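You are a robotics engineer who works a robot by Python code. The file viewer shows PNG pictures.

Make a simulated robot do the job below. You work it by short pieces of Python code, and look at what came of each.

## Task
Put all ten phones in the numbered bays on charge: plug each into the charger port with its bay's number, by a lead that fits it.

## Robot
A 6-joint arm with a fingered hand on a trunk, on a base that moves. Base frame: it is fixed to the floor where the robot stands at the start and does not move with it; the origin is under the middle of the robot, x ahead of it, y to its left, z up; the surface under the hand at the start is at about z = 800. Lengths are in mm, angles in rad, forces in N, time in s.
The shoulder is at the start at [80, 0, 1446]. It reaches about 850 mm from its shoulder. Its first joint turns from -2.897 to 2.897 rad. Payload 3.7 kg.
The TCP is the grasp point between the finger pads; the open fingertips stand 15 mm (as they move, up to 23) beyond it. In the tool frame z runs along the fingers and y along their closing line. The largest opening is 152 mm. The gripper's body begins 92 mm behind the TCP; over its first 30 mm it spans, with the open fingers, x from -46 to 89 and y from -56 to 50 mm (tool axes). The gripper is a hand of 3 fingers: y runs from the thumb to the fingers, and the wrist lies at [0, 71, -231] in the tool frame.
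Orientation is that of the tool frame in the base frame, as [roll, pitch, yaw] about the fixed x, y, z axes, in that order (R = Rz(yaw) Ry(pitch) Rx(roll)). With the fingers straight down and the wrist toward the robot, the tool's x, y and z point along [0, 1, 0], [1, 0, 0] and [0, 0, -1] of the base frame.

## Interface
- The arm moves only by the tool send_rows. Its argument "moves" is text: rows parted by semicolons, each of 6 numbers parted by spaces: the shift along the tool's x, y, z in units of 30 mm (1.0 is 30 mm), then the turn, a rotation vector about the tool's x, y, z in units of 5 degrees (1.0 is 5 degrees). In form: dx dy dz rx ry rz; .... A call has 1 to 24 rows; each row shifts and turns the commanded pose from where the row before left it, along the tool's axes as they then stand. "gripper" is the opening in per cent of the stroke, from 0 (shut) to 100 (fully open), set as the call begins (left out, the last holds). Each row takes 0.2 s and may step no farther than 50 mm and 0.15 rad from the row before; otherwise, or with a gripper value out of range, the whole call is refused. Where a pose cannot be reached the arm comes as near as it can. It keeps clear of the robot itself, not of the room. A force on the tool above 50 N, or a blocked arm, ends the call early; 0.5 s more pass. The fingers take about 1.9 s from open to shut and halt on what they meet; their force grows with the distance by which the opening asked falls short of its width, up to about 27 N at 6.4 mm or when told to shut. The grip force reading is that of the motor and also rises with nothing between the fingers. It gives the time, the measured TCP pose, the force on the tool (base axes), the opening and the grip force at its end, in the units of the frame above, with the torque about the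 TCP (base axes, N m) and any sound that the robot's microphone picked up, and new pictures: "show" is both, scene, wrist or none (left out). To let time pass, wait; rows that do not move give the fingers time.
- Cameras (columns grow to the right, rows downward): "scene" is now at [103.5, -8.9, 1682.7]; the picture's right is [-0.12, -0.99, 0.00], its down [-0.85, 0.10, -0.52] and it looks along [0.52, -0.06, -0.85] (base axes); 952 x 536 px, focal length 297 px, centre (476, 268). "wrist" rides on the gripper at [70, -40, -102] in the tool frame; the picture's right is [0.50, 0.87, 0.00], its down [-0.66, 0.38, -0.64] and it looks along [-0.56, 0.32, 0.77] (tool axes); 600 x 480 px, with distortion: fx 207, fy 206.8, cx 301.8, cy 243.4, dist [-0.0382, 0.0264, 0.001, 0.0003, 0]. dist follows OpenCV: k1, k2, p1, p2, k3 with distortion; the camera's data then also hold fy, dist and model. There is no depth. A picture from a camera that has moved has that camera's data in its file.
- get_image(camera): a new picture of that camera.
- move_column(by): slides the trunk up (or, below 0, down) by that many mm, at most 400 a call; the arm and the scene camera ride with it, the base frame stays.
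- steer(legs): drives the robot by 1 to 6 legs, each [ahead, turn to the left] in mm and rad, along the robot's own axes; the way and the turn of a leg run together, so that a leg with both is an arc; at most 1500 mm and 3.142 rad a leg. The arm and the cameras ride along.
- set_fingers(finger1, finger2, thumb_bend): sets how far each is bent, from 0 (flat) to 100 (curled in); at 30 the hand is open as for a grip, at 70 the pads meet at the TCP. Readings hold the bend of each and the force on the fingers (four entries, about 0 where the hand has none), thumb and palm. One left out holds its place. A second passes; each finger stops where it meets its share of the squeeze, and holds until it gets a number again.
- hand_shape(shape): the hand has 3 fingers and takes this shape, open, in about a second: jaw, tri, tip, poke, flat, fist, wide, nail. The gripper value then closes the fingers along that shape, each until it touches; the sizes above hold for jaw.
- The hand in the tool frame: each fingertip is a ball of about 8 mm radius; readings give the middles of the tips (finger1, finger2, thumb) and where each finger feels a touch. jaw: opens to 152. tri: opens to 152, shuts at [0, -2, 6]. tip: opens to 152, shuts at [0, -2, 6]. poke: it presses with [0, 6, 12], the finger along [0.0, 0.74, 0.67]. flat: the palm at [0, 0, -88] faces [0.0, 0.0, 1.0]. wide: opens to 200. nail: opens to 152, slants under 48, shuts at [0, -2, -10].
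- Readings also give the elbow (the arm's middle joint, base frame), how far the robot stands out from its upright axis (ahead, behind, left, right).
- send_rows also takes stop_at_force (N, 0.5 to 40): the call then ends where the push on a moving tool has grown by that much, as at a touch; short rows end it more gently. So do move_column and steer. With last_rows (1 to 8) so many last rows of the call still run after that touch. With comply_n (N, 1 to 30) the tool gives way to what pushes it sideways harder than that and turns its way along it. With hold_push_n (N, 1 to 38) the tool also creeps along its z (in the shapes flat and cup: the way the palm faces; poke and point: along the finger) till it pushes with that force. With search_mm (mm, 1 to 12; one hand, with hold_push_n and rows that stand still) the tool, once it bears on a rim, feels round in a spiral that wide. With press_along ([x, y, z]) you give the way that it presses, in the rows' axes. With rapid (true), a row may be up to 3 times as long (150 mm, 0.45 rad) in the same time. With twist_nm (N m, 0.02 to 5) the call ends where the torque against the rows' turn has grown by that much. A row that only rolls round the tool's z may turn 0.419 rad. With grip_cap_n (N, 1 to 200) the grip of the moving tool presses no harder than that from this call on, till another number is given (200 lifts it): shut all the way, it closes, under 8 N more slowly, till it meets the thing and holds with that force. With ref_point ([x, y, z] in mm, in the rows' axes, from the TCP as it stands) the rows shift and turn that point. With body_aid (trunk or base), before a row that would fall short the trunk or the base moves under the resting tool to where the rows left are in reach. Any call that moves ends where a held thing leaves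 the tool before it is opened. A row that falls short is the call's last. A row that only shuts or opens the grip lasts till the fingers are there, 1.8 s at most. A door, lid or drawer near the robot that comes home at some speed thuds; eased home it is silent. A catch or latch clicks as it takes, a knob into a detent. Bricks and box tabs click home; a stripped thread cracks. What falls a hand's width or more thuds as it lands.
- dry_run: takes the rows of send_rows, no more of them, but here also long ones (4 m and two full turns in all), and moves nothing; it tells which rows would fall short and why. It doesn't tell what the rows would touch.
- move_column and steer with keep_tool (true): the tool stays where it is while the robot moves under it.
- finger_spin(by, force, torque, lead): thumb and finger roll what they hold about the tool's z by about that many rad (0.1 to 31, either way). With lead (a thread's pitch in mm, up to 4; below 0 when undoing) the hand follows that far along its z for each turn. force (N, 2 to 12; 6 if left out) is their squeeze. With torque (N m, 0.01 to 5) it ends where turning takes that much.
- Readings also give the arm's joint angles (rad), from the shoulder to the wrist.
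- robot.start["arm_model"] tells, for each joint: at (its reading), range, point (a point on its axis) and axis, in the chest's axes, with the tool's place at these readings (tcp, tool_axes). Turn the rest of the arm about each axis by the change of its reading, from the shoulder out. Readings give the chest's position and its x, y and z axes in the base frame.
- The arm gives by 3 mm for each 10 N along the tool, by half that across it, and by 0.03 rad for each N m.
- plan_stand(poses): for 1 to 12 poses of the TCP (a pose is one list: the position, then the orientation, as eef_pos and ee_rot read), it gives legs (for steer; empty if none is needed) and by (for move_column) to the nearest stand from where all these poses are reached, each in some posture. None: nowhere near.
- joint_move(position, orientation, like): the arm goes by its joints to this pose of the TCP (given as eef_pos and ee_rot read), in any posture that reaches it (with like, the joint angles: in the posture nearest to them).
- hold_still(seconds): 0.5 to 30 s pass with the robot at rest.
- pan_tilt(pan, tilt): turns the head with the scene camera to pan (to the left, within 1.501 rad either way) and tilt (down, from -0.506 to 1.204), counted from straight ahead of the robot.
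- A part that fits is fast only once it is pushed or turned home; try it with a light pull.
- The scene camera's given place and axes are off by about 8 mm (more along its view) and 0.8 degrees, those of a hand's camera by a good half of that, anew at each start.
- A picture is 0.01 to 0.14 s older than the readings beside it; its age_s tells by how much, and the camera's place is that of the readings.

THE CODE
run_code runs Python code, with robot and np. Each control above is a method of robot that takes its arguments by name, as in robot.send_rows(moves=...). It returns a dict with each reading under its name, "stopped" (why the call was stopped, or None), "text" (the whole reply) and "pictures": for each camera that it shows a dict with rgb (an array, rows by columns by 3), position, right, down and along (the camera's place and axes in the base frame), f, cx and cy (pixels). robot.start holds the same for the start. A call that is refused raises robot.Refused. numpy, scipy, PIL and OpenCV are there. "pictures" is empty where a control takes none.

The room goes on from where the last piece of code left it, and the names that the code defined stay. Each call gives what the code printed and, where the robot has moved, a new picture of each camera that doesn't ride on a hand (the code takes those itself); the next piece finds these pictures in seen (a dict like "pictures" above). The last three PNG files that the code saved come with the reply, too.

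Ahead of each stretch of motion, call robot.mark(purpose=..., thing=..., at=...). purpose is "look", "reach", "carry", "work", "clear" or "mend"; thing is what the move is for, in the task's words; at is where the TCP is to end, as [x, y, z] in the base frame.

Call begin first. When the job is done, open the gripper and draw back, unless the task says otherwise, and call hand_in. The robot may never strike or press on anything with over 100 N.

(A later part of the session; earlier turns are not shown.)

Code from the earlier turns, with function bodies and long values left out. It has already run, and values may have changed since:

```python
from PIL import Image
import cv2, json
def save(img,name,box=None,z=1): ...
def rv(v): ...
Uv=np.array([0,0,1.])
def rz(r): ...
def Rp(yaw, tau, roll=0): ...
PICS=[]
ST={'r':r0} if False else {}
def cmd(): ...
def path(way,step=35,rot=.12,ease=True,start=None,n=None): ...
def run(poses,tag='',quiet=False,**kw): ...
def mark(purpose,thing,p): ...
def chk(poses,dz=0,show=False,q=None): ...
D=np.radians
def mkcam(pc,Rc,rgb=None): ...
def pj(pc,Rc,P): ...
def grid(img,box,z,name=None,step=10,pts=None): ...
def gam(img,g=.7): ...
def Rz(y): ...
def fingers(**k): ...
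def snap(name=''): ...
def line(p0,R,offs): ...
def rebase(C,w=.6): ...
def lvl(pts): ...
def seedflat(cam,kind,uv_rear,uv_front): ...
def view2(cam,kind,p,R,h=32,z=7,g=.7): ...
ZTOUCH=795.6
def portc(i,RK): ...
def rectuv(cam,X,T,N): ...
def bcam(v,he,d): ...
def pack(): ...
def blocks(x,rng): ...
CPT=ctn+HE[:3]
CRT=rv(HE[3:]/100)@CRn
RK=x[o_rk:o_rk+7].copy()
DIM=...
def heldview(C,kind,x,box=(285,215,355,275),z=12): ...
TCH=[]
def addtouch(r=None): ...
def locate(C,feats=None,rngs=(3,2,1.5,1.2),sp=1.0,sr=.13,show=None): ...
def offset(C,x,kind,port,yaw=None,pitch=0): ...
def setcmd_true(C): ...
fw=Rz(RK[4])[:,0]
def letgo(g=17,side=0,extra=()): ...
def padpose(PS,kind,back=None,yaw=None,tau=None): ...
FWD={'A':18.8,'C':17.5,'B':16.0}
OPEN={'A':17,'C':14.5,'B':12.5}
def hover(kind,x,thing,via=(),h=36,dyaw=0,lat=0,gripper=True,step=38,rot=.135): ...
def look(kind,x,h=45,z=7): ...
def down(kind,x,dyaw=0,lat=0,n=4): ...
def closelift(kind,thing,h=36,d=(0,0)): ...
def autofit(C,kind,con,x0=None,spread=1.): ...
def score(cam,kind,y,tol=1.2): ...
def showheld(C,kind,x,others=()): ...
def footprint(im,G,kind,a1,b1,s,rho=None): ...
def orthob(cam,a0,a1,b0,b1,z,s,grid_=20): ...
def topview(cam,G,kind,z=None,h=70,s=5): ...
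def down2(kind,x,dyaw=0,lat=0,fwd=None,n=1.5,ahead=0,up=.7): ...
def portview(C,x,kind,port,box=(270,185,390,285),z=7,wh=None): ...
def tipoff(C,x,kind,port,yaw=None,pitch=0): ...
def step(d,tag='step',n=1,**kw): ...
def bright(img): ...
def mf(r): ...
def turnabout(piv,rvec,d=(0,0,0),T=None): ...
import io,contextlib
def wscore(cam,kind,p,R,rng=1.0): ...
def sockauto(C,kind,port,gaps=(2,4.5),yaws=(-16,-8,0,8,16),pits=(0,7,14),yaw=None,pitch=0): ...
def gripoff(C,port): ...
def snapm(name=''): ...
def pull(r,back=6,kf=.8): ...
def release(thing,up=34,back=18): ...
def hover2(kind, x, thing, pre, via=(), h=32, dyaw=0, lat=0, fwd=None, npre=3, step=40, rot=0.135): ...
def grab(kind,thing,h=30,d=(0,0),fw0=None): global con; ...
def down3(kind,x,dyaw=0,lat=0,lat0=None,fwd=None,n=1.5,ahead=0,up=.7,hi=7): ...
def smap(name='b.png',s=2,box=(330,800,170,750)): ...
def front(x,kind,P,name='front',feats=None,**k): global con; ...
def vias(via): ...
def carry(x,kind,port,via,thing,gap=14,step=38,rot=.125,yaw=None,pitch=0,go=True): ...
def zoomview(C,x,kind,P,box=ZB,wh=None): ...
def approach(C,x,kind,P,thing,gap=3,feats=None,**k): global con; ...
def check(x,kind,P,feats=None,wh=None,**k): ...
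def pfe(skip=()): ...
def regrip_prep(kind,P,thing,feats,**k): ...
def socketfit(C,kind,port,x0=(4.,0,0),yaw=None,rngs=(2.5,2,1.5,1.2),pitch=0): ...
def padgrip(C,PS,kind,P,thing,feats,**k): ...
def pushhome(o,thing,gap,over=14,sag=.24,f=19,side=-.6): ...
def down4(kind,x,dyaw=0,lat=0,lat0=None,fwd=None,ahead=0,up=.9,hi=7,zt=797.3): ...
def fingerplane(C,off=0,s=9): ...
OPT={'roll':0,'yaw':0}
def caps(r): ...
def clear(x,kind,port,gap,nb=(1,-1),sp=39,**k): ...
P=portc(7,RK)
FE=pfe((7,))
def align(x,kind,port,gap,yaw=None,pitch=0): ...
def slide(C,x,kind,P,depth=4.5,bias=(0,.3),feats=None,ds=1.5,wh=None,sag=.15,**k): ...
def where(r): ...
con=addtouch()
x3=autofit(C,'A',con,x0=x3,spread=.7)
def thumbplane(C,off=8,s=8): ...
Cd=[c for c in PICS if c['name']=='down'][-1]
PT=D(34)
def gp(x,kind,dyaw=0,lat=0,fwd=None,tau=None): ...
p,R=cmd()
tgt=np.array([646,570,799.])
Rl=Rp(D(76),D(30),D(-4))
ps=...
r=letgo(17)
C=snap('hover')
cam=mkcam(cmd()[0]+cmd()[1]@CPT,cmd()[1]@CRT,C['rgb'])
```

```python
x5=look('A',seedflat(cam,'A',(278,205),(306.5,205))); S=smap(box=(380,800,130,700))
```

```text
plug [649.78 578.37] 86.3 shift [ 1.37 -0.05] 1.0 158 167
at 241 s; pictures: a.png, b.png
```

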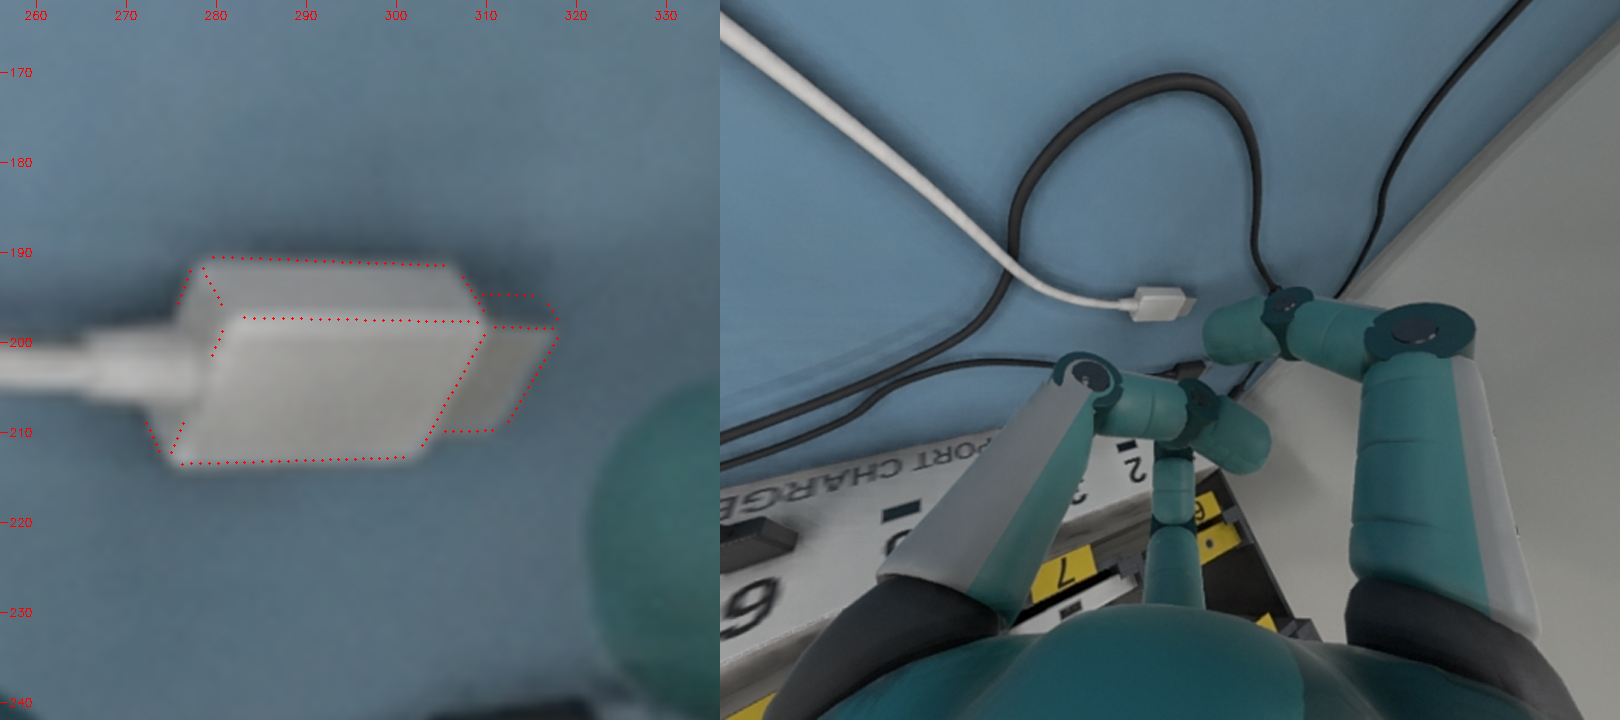

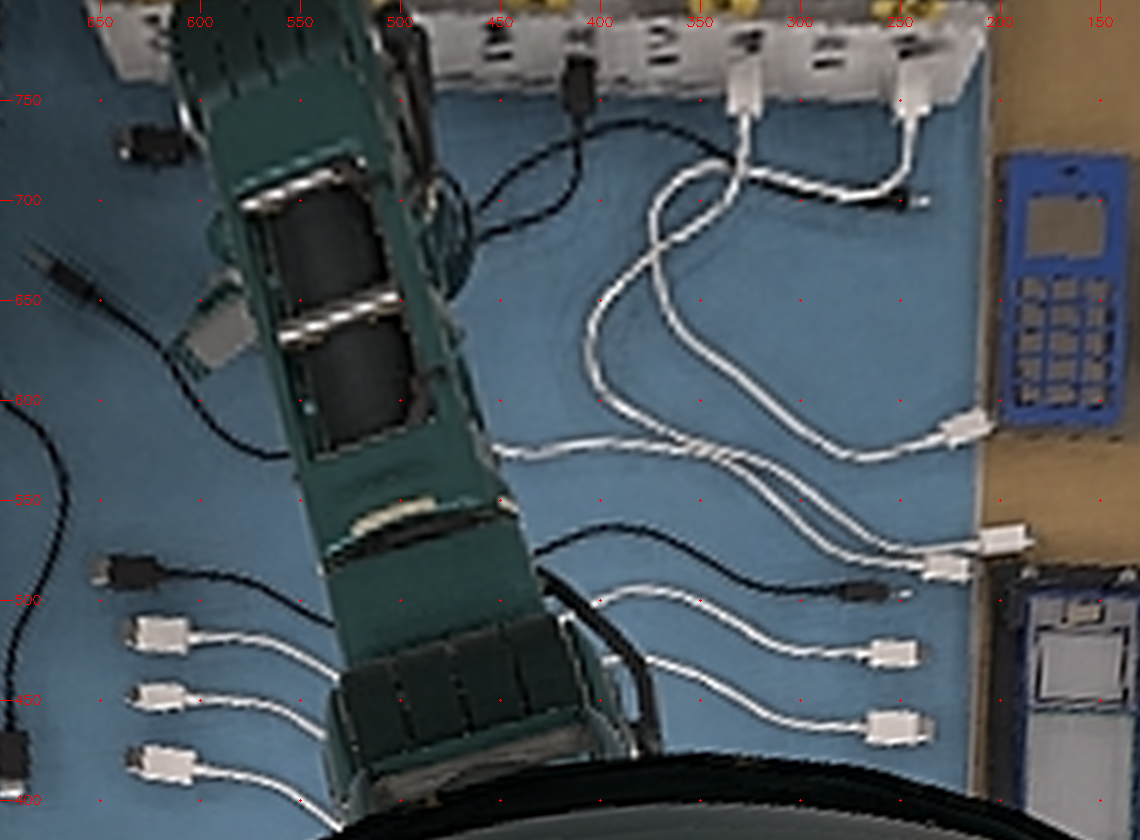

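```python
def grab2(kind,thing,h=30,d=(0,0),fw0=None):
    global con
    r=fingers(finger1=100,finger2=100); Cc=snap('closed'); TCH.clear(); print('closed',lvl(r['fingertips'][:2]),mf(r))
    p,R=cmd(); mark('carry',thing,p+[d[0],d[1],h])
    r=run(path([(p+[0,0,10],R),(p+[d[0],d[1],h],R)],step=11),'lift'); print(lvl(r['fingertips'][:2]),lvl(r.get('touch') or []))
    C=snap('lift'); con=addtouch(); print('con',con)
    x=autofit(C,kind,con,x0=[fw0 or FWD[kind]-1.5,con[1],con[2]+.5,0,-4,0])
    save(np.hstack([heldview(C,kind,x,z=11),cv2.resize(gam(C['rgb'],.8),(825,660),interpolation=cv2.INTER_CUBIC)]),'a.png'); return x
mark('reach','USB plug of a white lead',gp(x5,'A',0,0,18)[0])
ok=down4('A',x5,0,0,None,18,up=1.0)
if ok: x=grab2('A','USB plug of a white lead',h=26,d=(0,0),fw0=16.5)
```

```text
{'a touch in row 6; it went on from row 7': ''}
touch t 244.2 stop None p [648.79 560.46 797.7 ] err [0.17 0.05 3.2 ] rerr [-0.21  0.07 -0.3 ] F [-0.06 -0.08  0.  ] ff [0.1, 0.0, 0.0, 0.0, 0.1, 0.0] zc 1446.4
z 796.8 ok True []
fingers None [71.0, 71.0, 100.0] [(17.8, -10.1), (17.2, -10.8), (-28.4, -40.1)] [15.0, 15.1, 0.0, 0.0, 0.0, 0.0]
closed [array([ 2.8, 15.3, 13.3]), array([  2.3, -14.7,  13.8])] [-0.18  0.03  2.39]
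lift t 246.3 stop None p [646.65 559.33 821.2 ] err [-1.97 -1.08  0.7 ] rerr [-0.33  0.08 -0.18] F [0.83 0.75 0.3 ] ff [14.2, 14.2, 0.0, 0.0, 0.1, 0.1] zc 1446.4
[array([ 2.8, 15.3, 13.3]), array([  2.3, -14.7,  13.8])] [array([7.8, 7.4, 7.5]), array([ 7.5, -8.1,  7.1])]
con [ 7.67 -0.02  7.32]
[(19.6, [18.3, -0.1, 6.8, -1.1, -4.8, -2.8]), (19.6, [18.3, -0.1, 6.8, -1.1, -4.8, -2.8]), (19.6, [18.4, -0.1, 6.8, -1.1, -4.8, -2.6])]
held [18.35 -0.1   6.83 -1.07 -4.8  -2.65  1.02] rms 0.36 n 53 sd [0.61 0.38 0.37 0.73 0.62 1.36] contact in plug [-10.7  -0.1  -0.4]
at 246 s; pictures: scene, b.png, a.png
```

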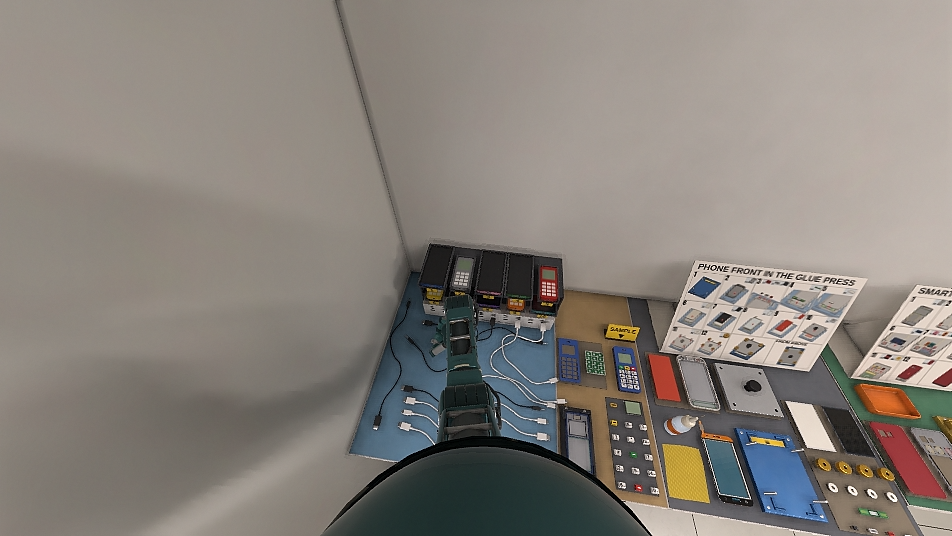

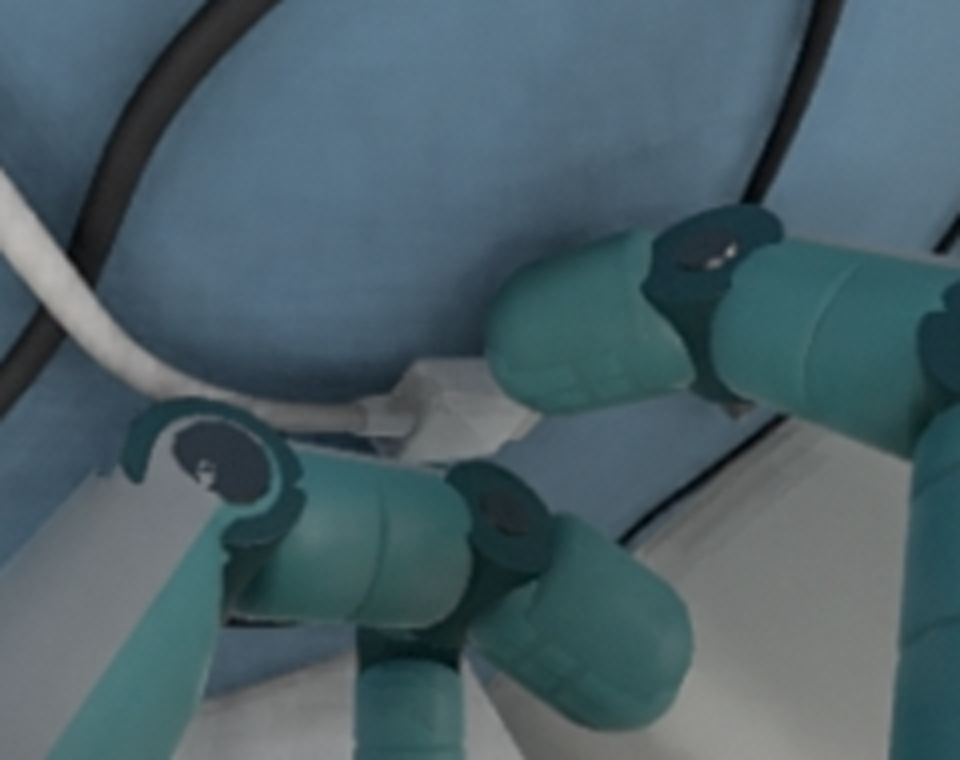

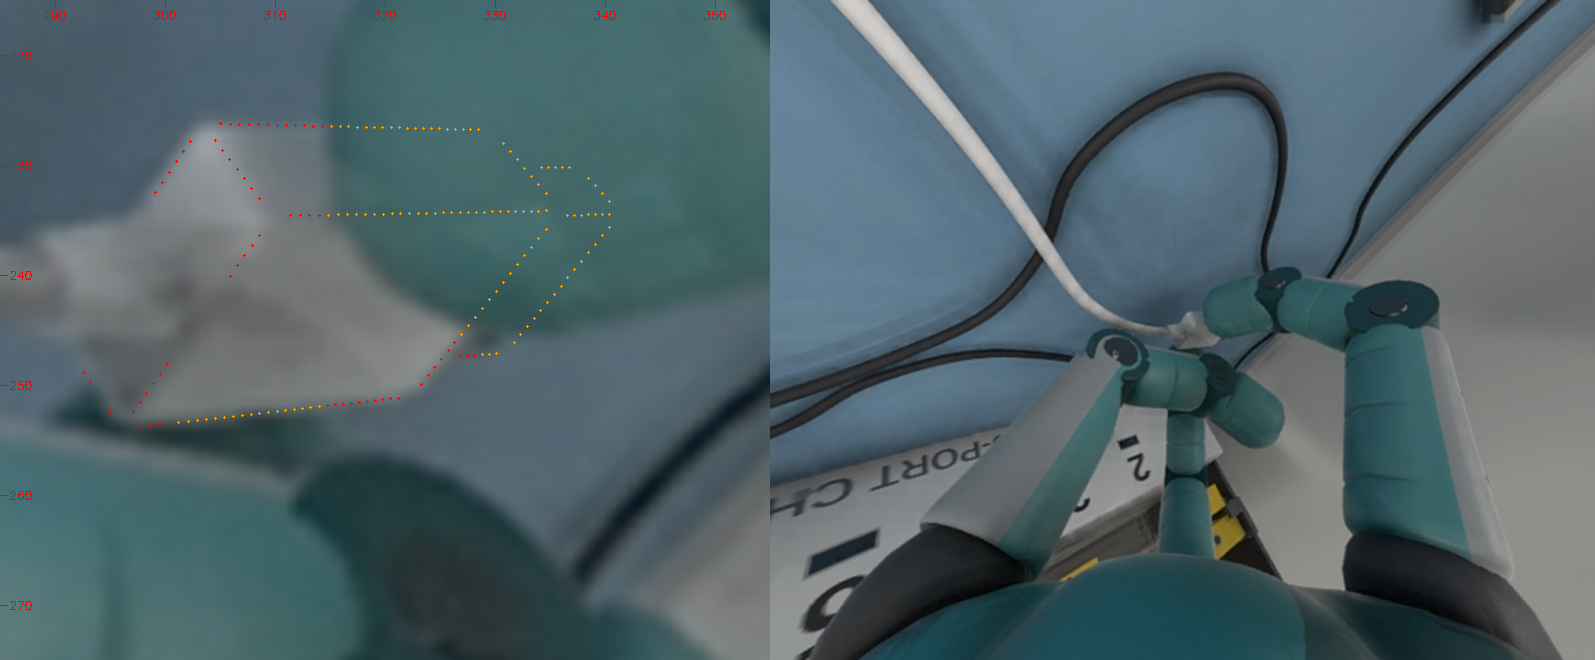

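```python
OPT.update(roll=0,yaw=0,pitch=0); clear(x,'A',P,-3.5)
via=[((640,610,858),84,34),((630,645,905),76,38),((632,600,952),58,43),((645,480,962),26,45),((672,392,922),3,39),((686,373,860),0,35)]
r=carry(x,'A',P,via,'USB plug to charger port 7')
x,C=front(x,'A',P,feats=FE); clear(x,'A',P,-3.5); S=smap(box=(380,800,130,700))
```

```text
clearance (neighbour, face) left,right [(np.float64(3.1), np.float64(8.2)), (np.float64(0.8), np.float64(7.2))]
rows 18 (np.float64(0.121), np.float64(0.0)) [707.05 369.85 827.73]
carry t 250.4 stop None p [706.8  370.28 827.6 ] err [-0.25  0.43 -0.13] rerr [-0.38 -0.14  0.06] F [ 0.1  0.3 -0.2] ff [13.4, 13.5, 0.1, 0.0, 0.0, 0.1] zc 1446.4
held [18.01 -0.29  6.94 -2.14 -3.71 -2.64  1.01] rms 0.37 n 67 sd [0.65 0.39 0.38 0.8  0.65 1.25] contact in plug [-10.3  -0.   -0.6]
locate [ 0.51  0.23  0.46  0.   -0.   -0.01] sd [0.58 0.22 0.29] rms 0.15 [('P4', 24), ('P5', 24)]
tip-port (fwd,left,up) [-14.14   0.1    1.28] angle (roll,-pitch,yaw) [-0.15 -1.09 -1.08]
clearance (neighbour, face) left,right [(np.float64(3.3), np.float64(8.2)), (np.float64(0.9), np.float64(5.8))]
at 250 s; pictures: scene, a.png, b.png
```

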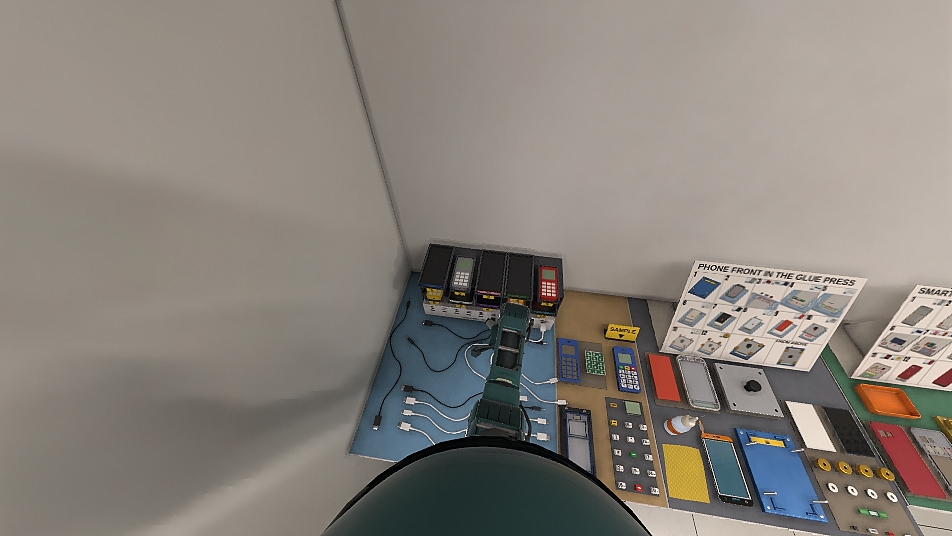

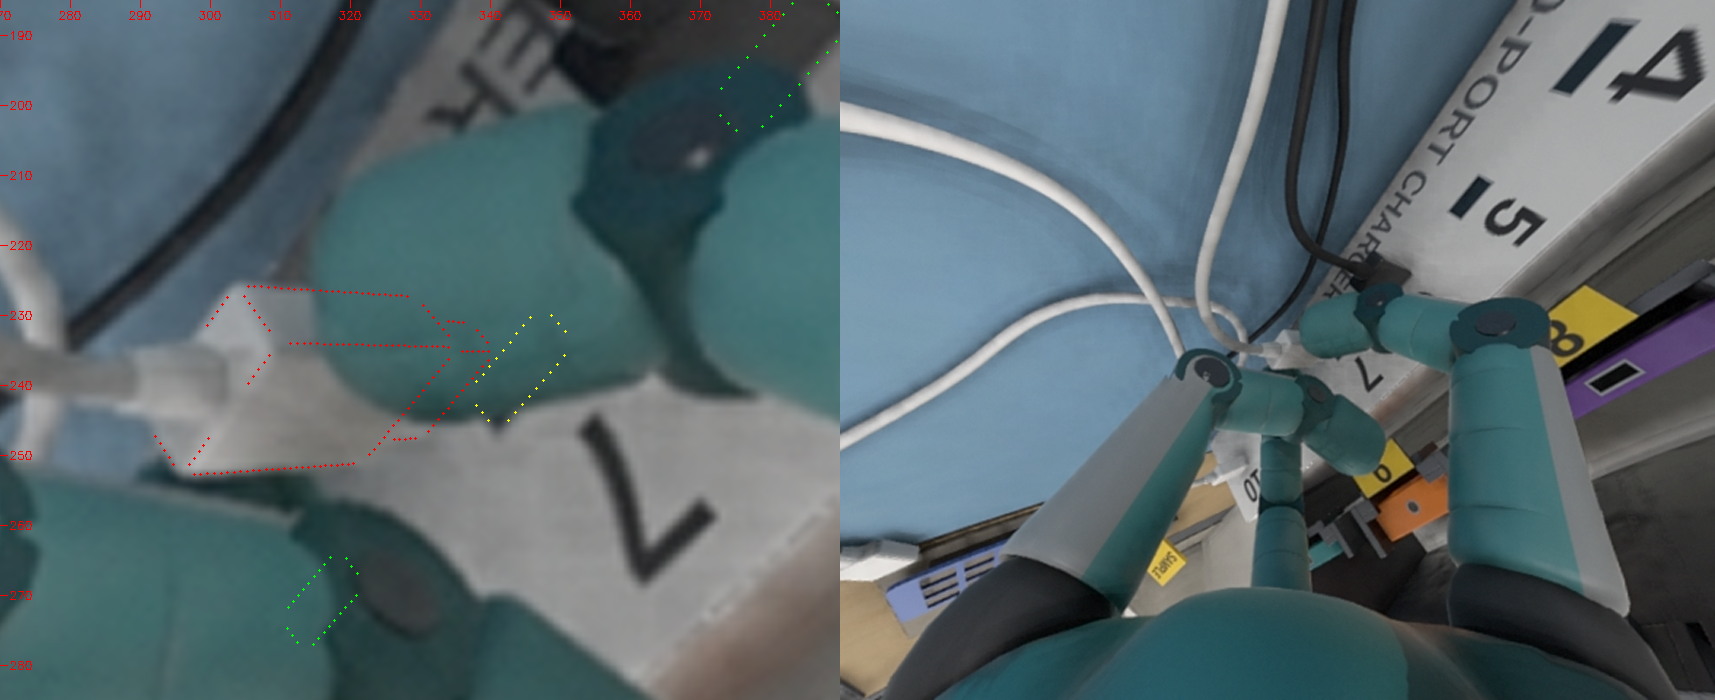

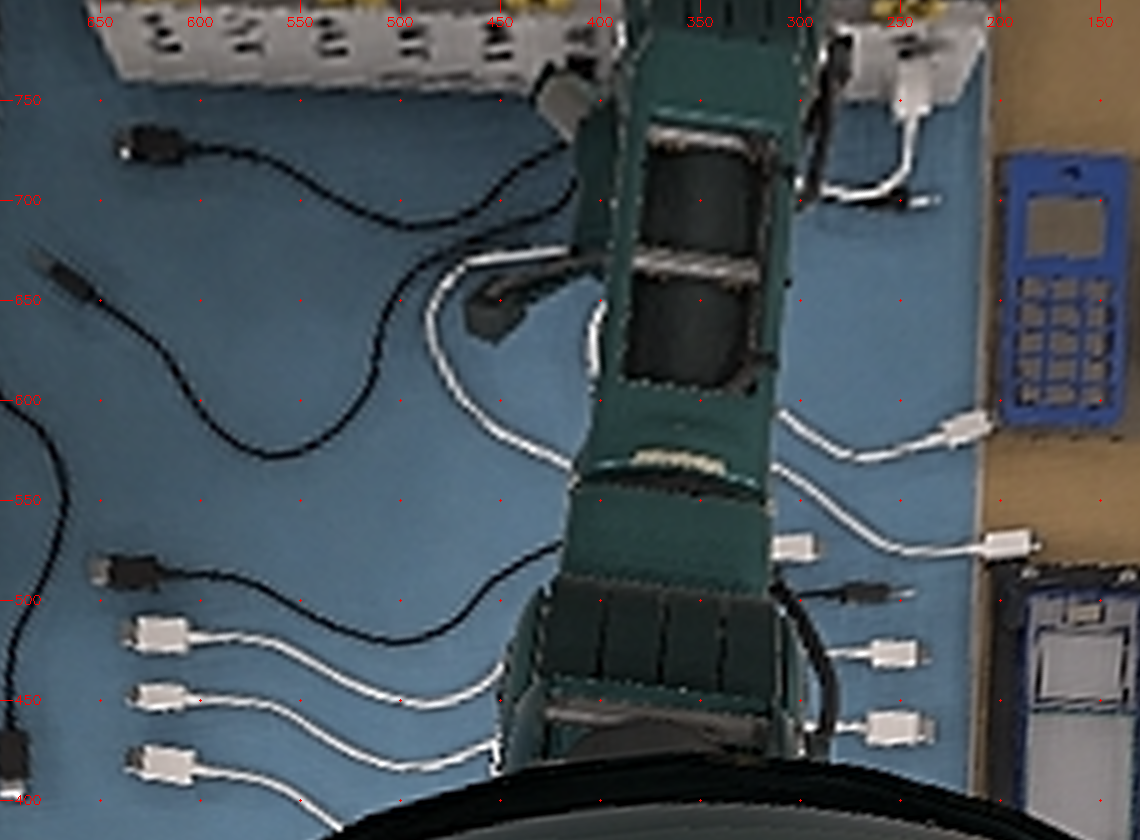

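```python
def slidew(C,x,kind,P,depth=6.5,bias=(-.4,.2),feats=None,wh=None,sag=.15,rad=.8,d0=.3,d1=2.8,nw=7,**k):
    setcmd_true(C); o=tipoff(C,x,kind,P,**k); p,R=cmd(); Rw=Rz(k.get('yaw') or RK[4])@rv([0,-k.get('pitch',0),0])
    L=[(o[0]+.7,0,0),((o[0]+.7+d0)/2,0,0)]
    for i,d in enumerate(np.linspace(d0,d1,nw)):
        a=i*2*np.pi/5.5; q=rad*min(1,i/1.5); L.append((d,-q*np.cos(a),q*np.sin(a)))
    L+=[(d,0,0) for d in np.linspace(d1,depth,4)[1:]]+[(depth,0,0)]*2
    r=run(line(p,R,[Rw@[d-o[0],bias[0]-o[1]+u,bias[1]-o[2]+v+sag*max(0,d)] for d,u,v in L]),'slide'); where(r); x3,C=check(x,kind,P,feats,wh,**k); print(lvl(r['touch'])); return x3,C
OPT.update(roll=-.7)
x,C=approach(C,x,'A',P,'USB plug into charger port 7',gap=3,feats=FE)
x3,C=slidew(C,x,'A',P,feats=FE)
```

```text
held [18.83 -0.09  7.15 -0.63 -2.41 -0.81  1.03] rms 0.44 n 70 sd [0.59 0.37 0.36 0.66 0.57 1.29] contact in plug [-11.1  -0.1  -0.7]
locate [ 0.88  0.37 -0.04  0.26 -0.   -0.05] sd [0.25 0.15 0.15] rms 0.29 [('P4', 21), ('P5', 24), ('P9', 17)]
tip-port (fwd,left,up) [-2.28  0.53  0.81] angle (roll,-pitch,yaw) [ 0.55 -0.64  0.56]
slide t 254.3 stop None p [724.19 369.23 828.6 ] err [-3.15  0.31 -0.32] rerr [-0.06  0.26  0.04] F [-4.45  2.42 -0.4 ] ff [16.1, 14.3, 0.0, 0.0, 0.0, 0.0] zc 1447.2
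F [-4.97  1.99 -0.65] T [-0.04 -0.04  0.04] acts at y,z [8. 8.]
locate [-0.55 -0.47 -0.2   0.04  0.   -0.02] sd [0.21 0.14 0.14] rms 0.15 [('P4', 14), ('P5', 24), ('P9', 19)]
held [18.55 -0.07  6.44 -0.6  -5.92 -2.79  1.02] rms 0.4 n 65 sd [0.61 0.38 0.37 0.72 0.57 1.28] contact in plug [-10.9  -0.1  -0.7]
tip-port (fwd,left,up) [ 3.01 -0.73 -0.44] angle (roll,-pitch,yaw) [-0.62  2.39  1.48]
force [-4.97  1.99 -0.65] None
[array([7.1, 7.4, 6.2]), array([ 7.4, -8.4,  7. ])]
at 255 s; pictures: scene, a.png
```

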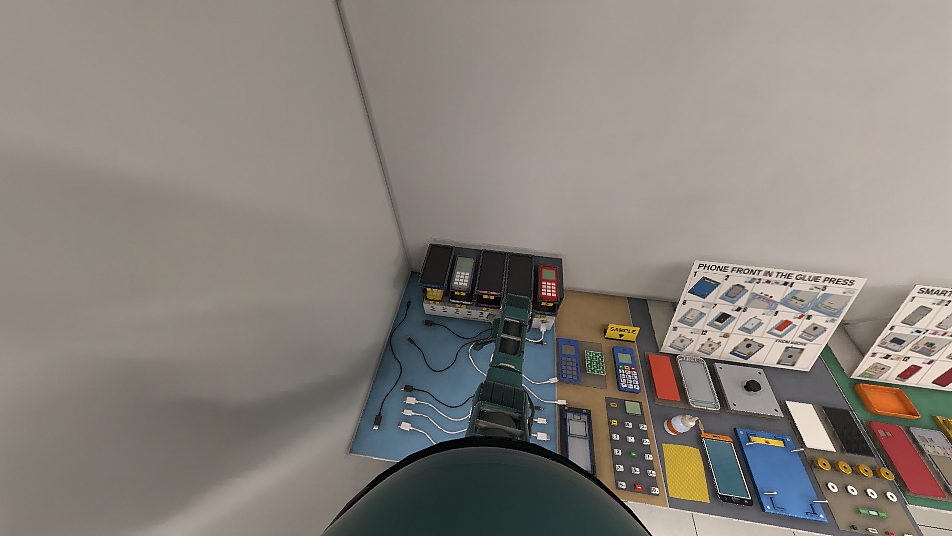

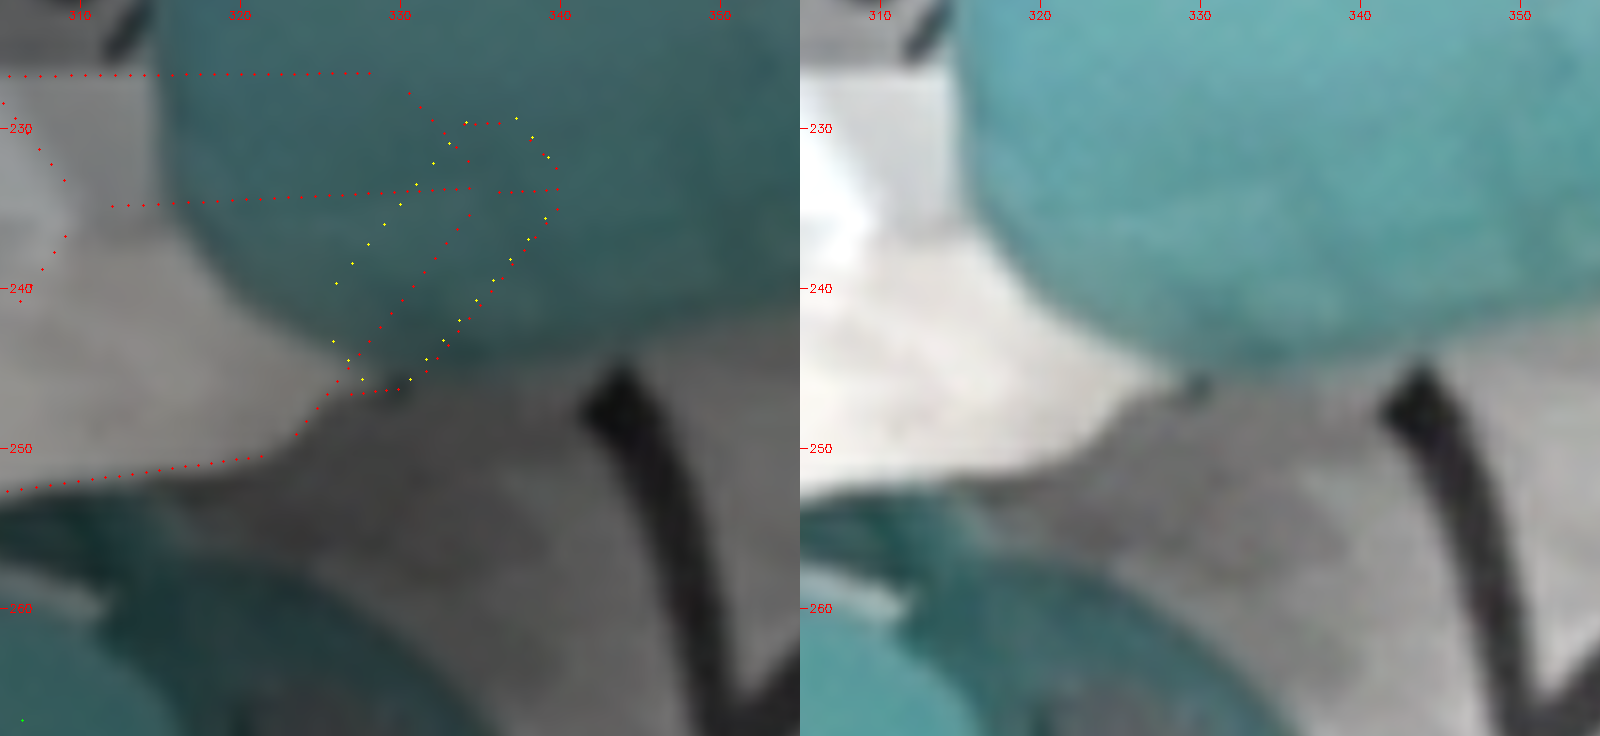

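```python
def regrip_prep(kind,P,thing,feats,extra=1.5,**k):
    r=ST['r']; F=mf(r); p,R=cmd(); Rw=Rz(RK[4]); lat=Rw@[0,F[1]*.7,F[2]*.7]
    if extra:
        r=run([(p+lat+Rw@[extra/2,0,0],R)]+[(p+lat+Rw@[extra,0,0],R)]*3,'deeper'); where(r); F=mf(r); p,R=cmd(); lat=Rw@[0,F[1]*.4,F[2]*.4]
    mark('clear',thing,p+[-15,0,29]); run([(p+lat+Rw@[F[0]*.62,0,0],R)],'unload',quiet=True)
    letgo(OPEN[kind]); b={'A':62,'C':63,'B':64}[kind]; fingers(finger1=b,finger2=b,thumb_bend=100)
    C=snap('hang'); locate(C,feats); y,PS=sockauto(C,kind,P,gaps=(3.5,6),yaws=(-12,-5,3,10),pits=(0,7),**k); return C,y,PS
C,y,PS=regrip_prep('A',P,'USB plug in charger port 7',FE)
```

```text
deeper t 255.5 stop None p [724.23 368.31 827.4 ] err [-4.61 -1.99 -1.07] rerr [-0.06  0.15 -0.25] F [-5.78 -1.6   0.1 ] ff [15.9, 16.7, 0.0, 0.0, 0.0, 0.0] zc 1447.2
F [-6.05 -0.71  0.39] T [-0.01 -0.07  0.  ] acts at y,z [ 0. 12.]
let go t 257.7 stop None p [711.89 368.37 858.3 ] err [-1.2  -1.69  0.68] rerr [-0.11  0.03 -0.08] F [ 0.27 -0.96  0.2 ] ff [0.0, 0.0, 0.1, 0.1, 0.1, 0.0] zc 1445.7
fingers None [66.0, 67.0, 99.0] [(17.8, 2.1), (17.9, 1.5), (-27.8, -37.2)] [0.0, 0.0, 0.0, 0.0, 0.1, 0.0]
locate [-0.18 -0.37 -0.03  0.    0.   -0.  ] sd [0.56 0.23 0.41] rms 0.15 [('P4', 24), ('P5', 24)]
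[(78.0, [10.1, -12.2, -10.2, 0.5, -0.0, -20.1]), (68.5, [5.7, -8.0, -2.5, 0.2, 0.0, 0.3]), (68.3, [5.3, -7.5, -1.8, 0.2, 0.0, 0.4])]
at 259 s; pictures: scene, a.png
```

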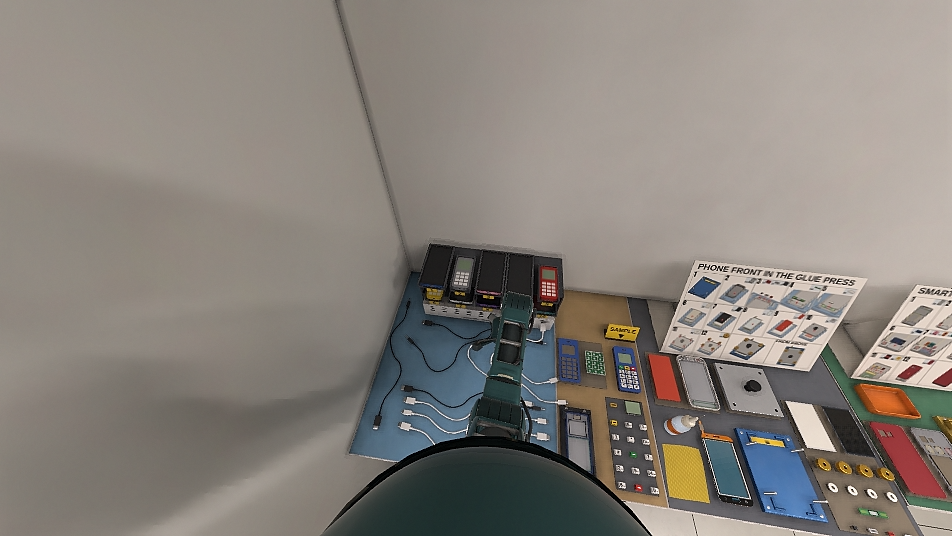

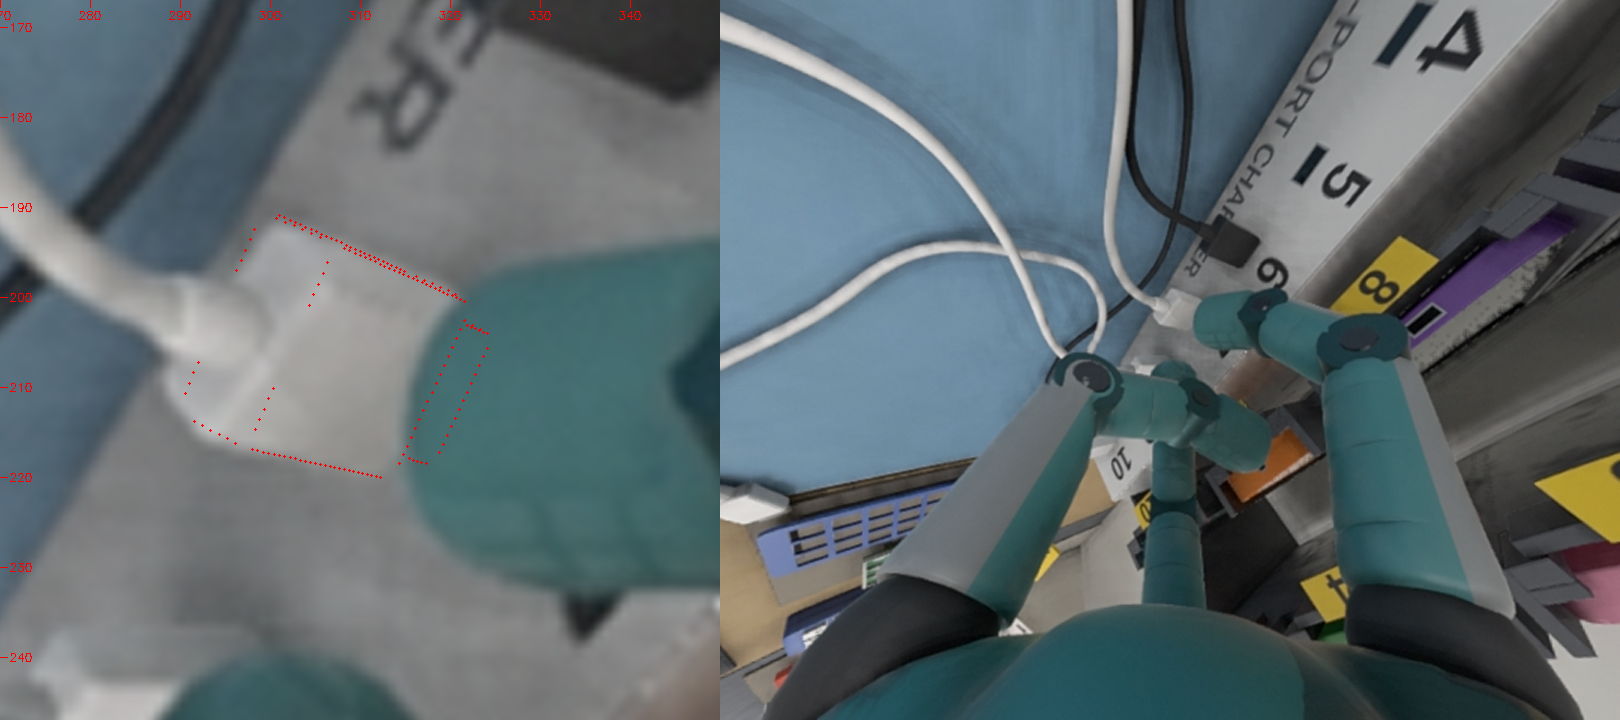

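```python
def sockauto(C,kind,port,gaps=(2,4.5),yaws=(-16,-8,0,8,16),pits=(0,7,14),yaw=None,pitch=0):
    out=[]
    for g in gaps:
        for yw in yaws:
            for pt in pits:
                with contextlib.redirect_stdout(io.StringIO()):
                    try: y,PS=socketfit(C,kind,port,(g,yw,pt),yaw=yaw,pitch=pitch,rngs=(2.5,1.8,1.2))
                    except Exception: continue
                pen=(0 if kind=='B' else (y[5]/4)**2)+10*max(0,y[0]-DIM[kind][3]+1.5)+(min(0,y[2])/3)**2
                out.append((wscore(C['cam'],kind,*PS)-pen,y,PS))
    out.sort(key=lambda t:-t[0]); print([(round(s,1),y.round(1).tolist()) for s,y,_ in out[:3]])
    y,PS=out[0][1:]; save(np.hstack([view2(C['cam'],kind,*PS,h=40,z=9),cv2.resize(gam(C['rgb'],.8),(900,720),interpolation=cv2.INTER_CUBIC)]),'a.png'); return y,PS
C=snap('hang'); locate(C,FE); y,PS=sockauto(C,'A',P,gaps=(4,6),yaws=(-10,-5),pits=(0,4)); Image.open('a.png').save('b.png')
if 3.5<y[0]<7.3 and abs(y[1])<13:
    C,o=padgrip(C,PS,'A',P,'USB plug in charger port 7',FE)
    if o is not None and abs(o[1])<6 and abs(o[2])<4:
        r=pushhome(o,'push the USB plug home in port 7',y[0]); where(r)
    C=snapm('pushed'); locate(C,FE); y2,PS2=sockauto(C,'A',P,gaps=(0,2),yaws=(-6,0),pits=(0,6))
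```

```text
locate [-0.18 -0.36 -0.03  0.    0.   -0.  ] sd [0.56 0.23 0.41] rms 0.15 [('P4', 24), ('P5', 24)]
[(np.float64(68.2), [7.0, -9.3, -4.6, 0.1, 0.0, -0.2]), (np.float64(67.1), [6.8, -9.2, -4.3, 0.2, 0.0, -0.1]), (np.float64(66.2), [6.1, -8.3, -3.0, 0.2, 0.0, 0.7])]
to pads t 260.2 stop None p [714.06 374.27 840.3 ] err [0.02 0.79 0.29] rerr [-0.11  0.    0.16] F [-0.04 -0.22  0.8 ] ff [1.5, 0.1, 0.0, 0.0, 0.1, 0.0] zc 1446.4
fingers None [63.0, 66.0, 100.0] [(18.8, 7.8), (11.7, 8.9), (-29.9, -40.3)] [4.0, 5.3, 0.0, 0.0, 0.0, 0.0]
[array([12.1, 12.9, -6.3]), array([12.5, -4.9, -5.1])] [-0.63 -0.8   0.38]
locate [-0.57  0.1  -0.3  -0.01  0.    0.01] sd [0.52 0.19 0.35] rms 0.13 [('P4', 24), ('P5', 24)]
grip [-22.07   8.13  -2.08]
locate [-0.35 -0.04 -0.25 -0.01  0.    0.01] sd [0.51 0.19 0.34] rms 0.12 [('P4', 24), ('P5', 24)]
[(np.float64(35.0), [-0.3, 0.0, 7.1, -0.0, 0.0, -0.3]), (np.float64(34.4), [-0.1, -0.9, 6.0, -0.1, 0.0, -0.8]), (np.float64(33.7), [2.0, -4.2, 6.2, -0.0, 0.0, 1.5])]
at 261 s; pictures: scene, b.png, a.png
```

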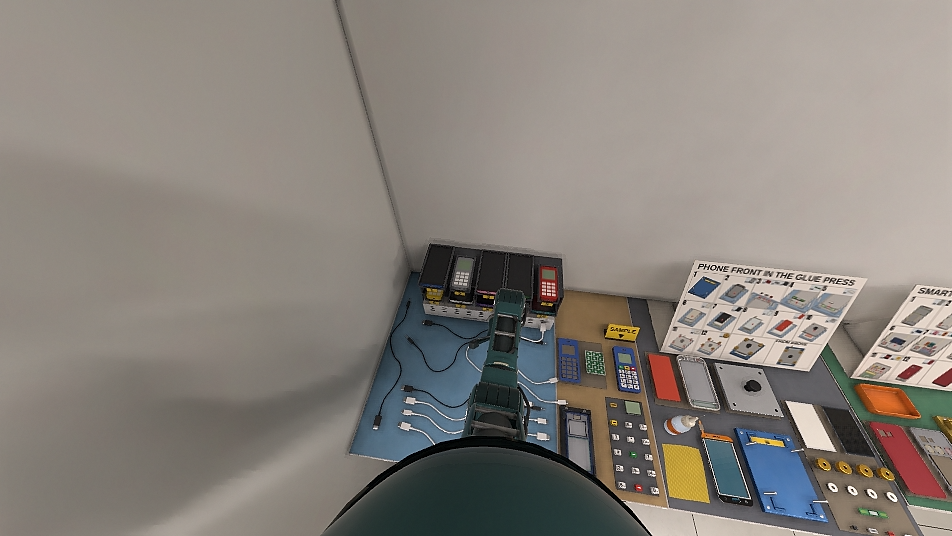

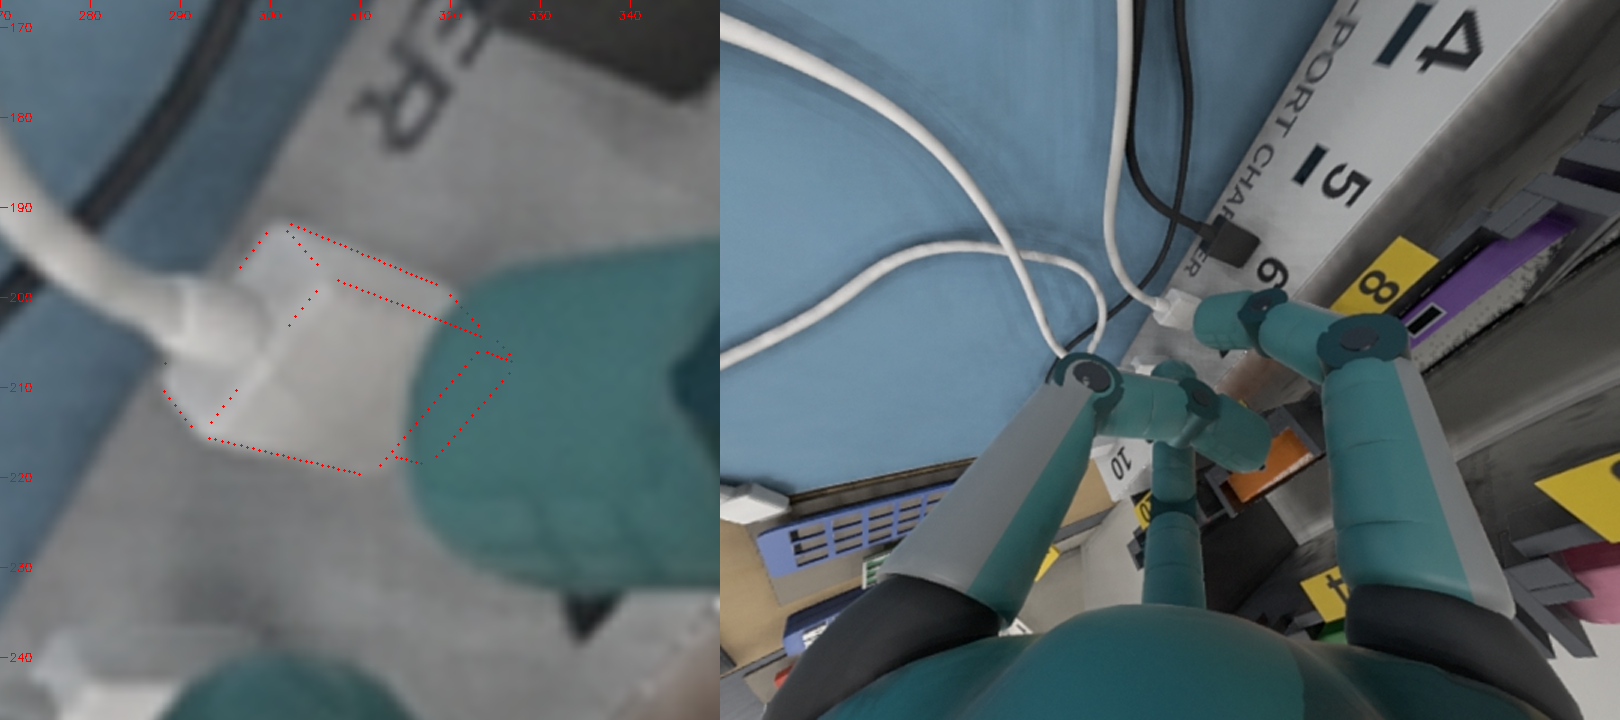

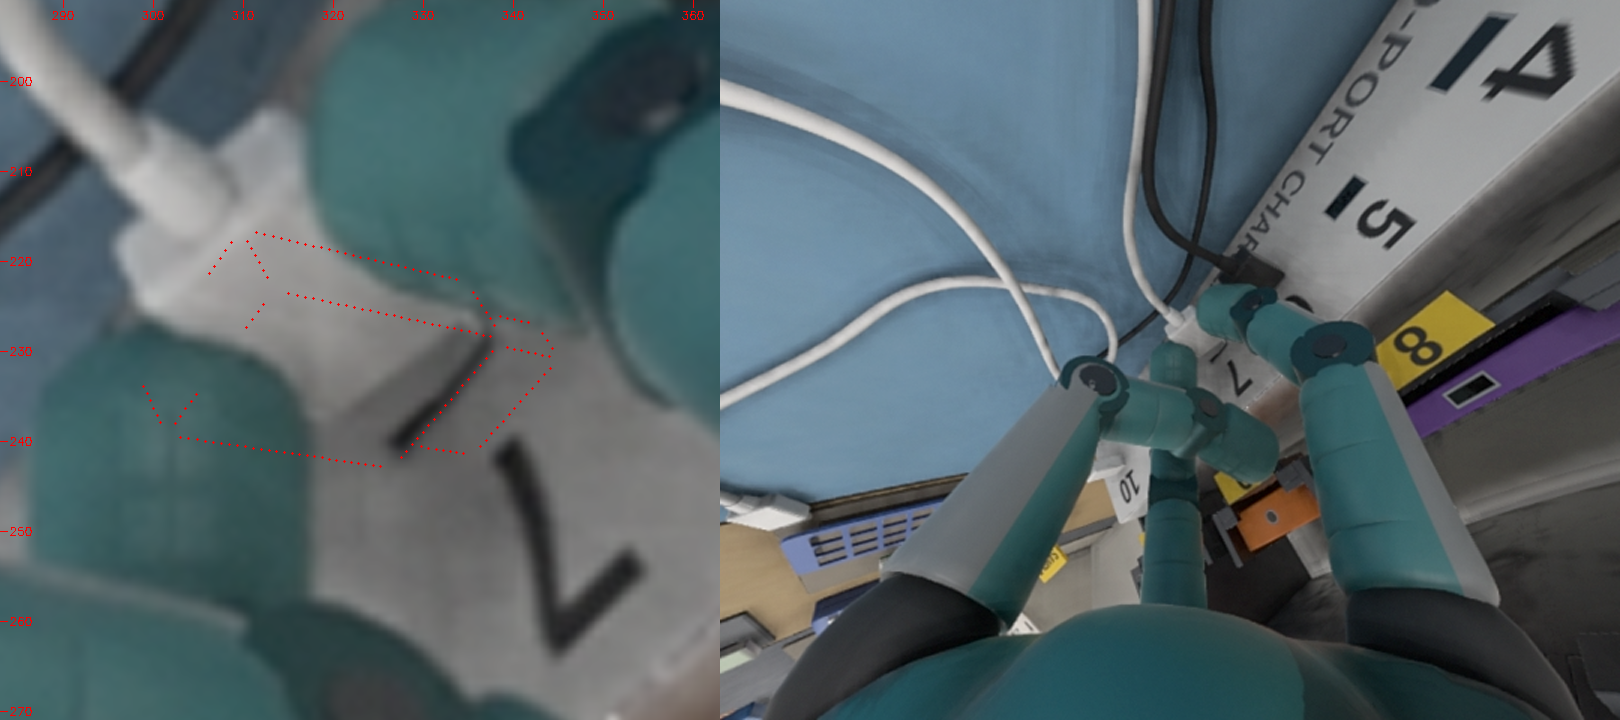

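```python
p,R=cmd(); mark('work','push the USB plug home in port 7',p+[7,-8,2])
r=run(line(p,R,[(.3,-2,.5),(.5,-4,1),(.6,-6,1.6),(.8,-7.8,2),(.8,-7.8,2),(.8,-7.8,2)]),'square'); where(r); print(lvl(r['touch']),rz(r))
C=snapm('pads'); locate(C,FE); o=gripoff(C,P); print(o); y2,PS2=sockauto(C,'A',P,gaps=(4,7),yaws=(-12,-6,0),pits=(0,6))
```

```text
square t 262.6 stop stopped in row 5: the held thing left the tool; the commanded pose is now the measured one p [715.6  367.27 843.  ] err [0. 0. 0.] rerr [0. 0. 0.] F [ 0.22 -0.04  0.  ] ff [0.1, 0.0, 0.0, 0.0, 0.0, 0.0] zc 1446.7
F [ 0.22 -0.04  0.  ] T [-0.01 -0.    0.01] acts at y,z [10.  2.]
Traceback (most recent call last):
  File "code144", line 2, in <module>
    r=run(line(p,R,[(.3,-2,.5),(.5,-4,1),(.6,-6,1.6),(.8,-7.8,2),(.8,-7.8,2),(.8,-7.8,2)]),'square'); where(r); print(lvl(r['touch']),rz(r))
                                                                                                                          ~^^^^^^^^^
KeyError: 'touch'
at 263 s; pictures: scene
```

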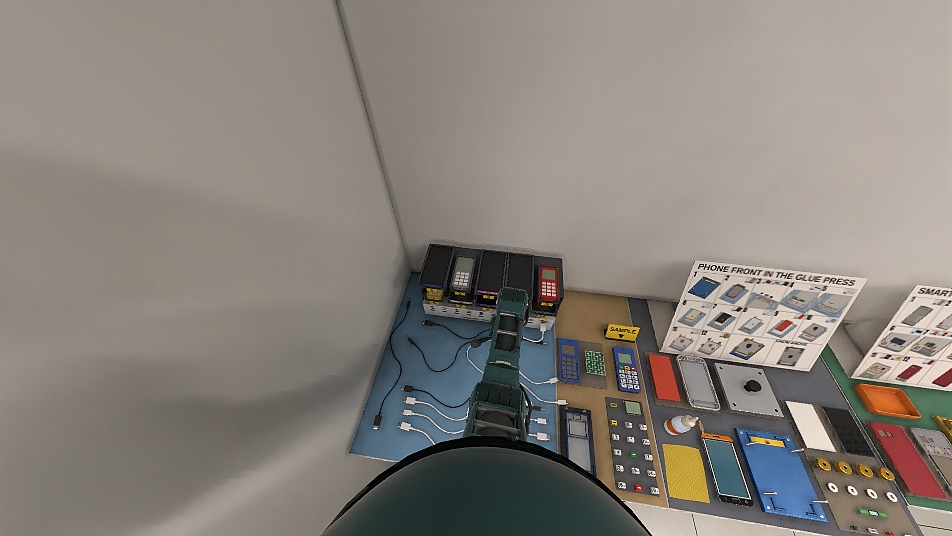

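```python
print(r['text'][:900]); C=snapm('lost'); locate(C,FE)
save(np.hstack([grid(gam(C['rgb'],.7),(260,170,380,270),7),cv2.resize(gam(C['rgb'],.7),(875,700),interpolation=cv2.INTER_CUBIC)]),'a.png')
```

```text
t: 262.6
eef_pos: [728.2, -341.6, 843.0]
ee_rot: [2.618, 0.001, 0.653]
contact_force: [0.1, -0.2, 0.0]
torque: [-0.01, 0.01, 0.01]
gripper_width: 39.6
finger_force: 0.1
shape: fingers
bend: [67.0, 71.0, 100.0]
finger forces: [0.1, 0.0, 0.0, 0.0, 0.0, 0.0]
fingertips: [[10.3, 6.1, 7.2], [-5.2, 2.7, 6.6], [-0.3, 29.5, -41.1]]
joint angles: [0.094, 0.382, 0.0, 1.075, -0.014, -1.634, -0.068]
elbow: [558.1, -85.9, 1143.3]
joints allow a turn about the tool's z of: [2.967, -2.793]
trunk travel left (down, up): [-807.0, 33.0]
robot x, y, heading: [417.9, 112.0, -0.89]
stands out: [571.0, 268.0, 304.0, 304.0]
chest position: [418.6, 111.6, 1446.7]
chest axes: [[0.6262, -0.7797, 0.0], [0.7797, 0.6262, -0.0002], [0.0001, 0.0001, 1.0]]
head pan, tilt: [0.098, 0.902]
stopped in row 5: the held thing left the tool; the commanded pose is now the measured one
locate [ 0.28  0.    0.02 -0.   -0.   -0.  ] sd [0.62 0.21 0.43] rms 0.12 [('P4', 16), ('P5', 24)]
at 263 s; pictures: a.png
```

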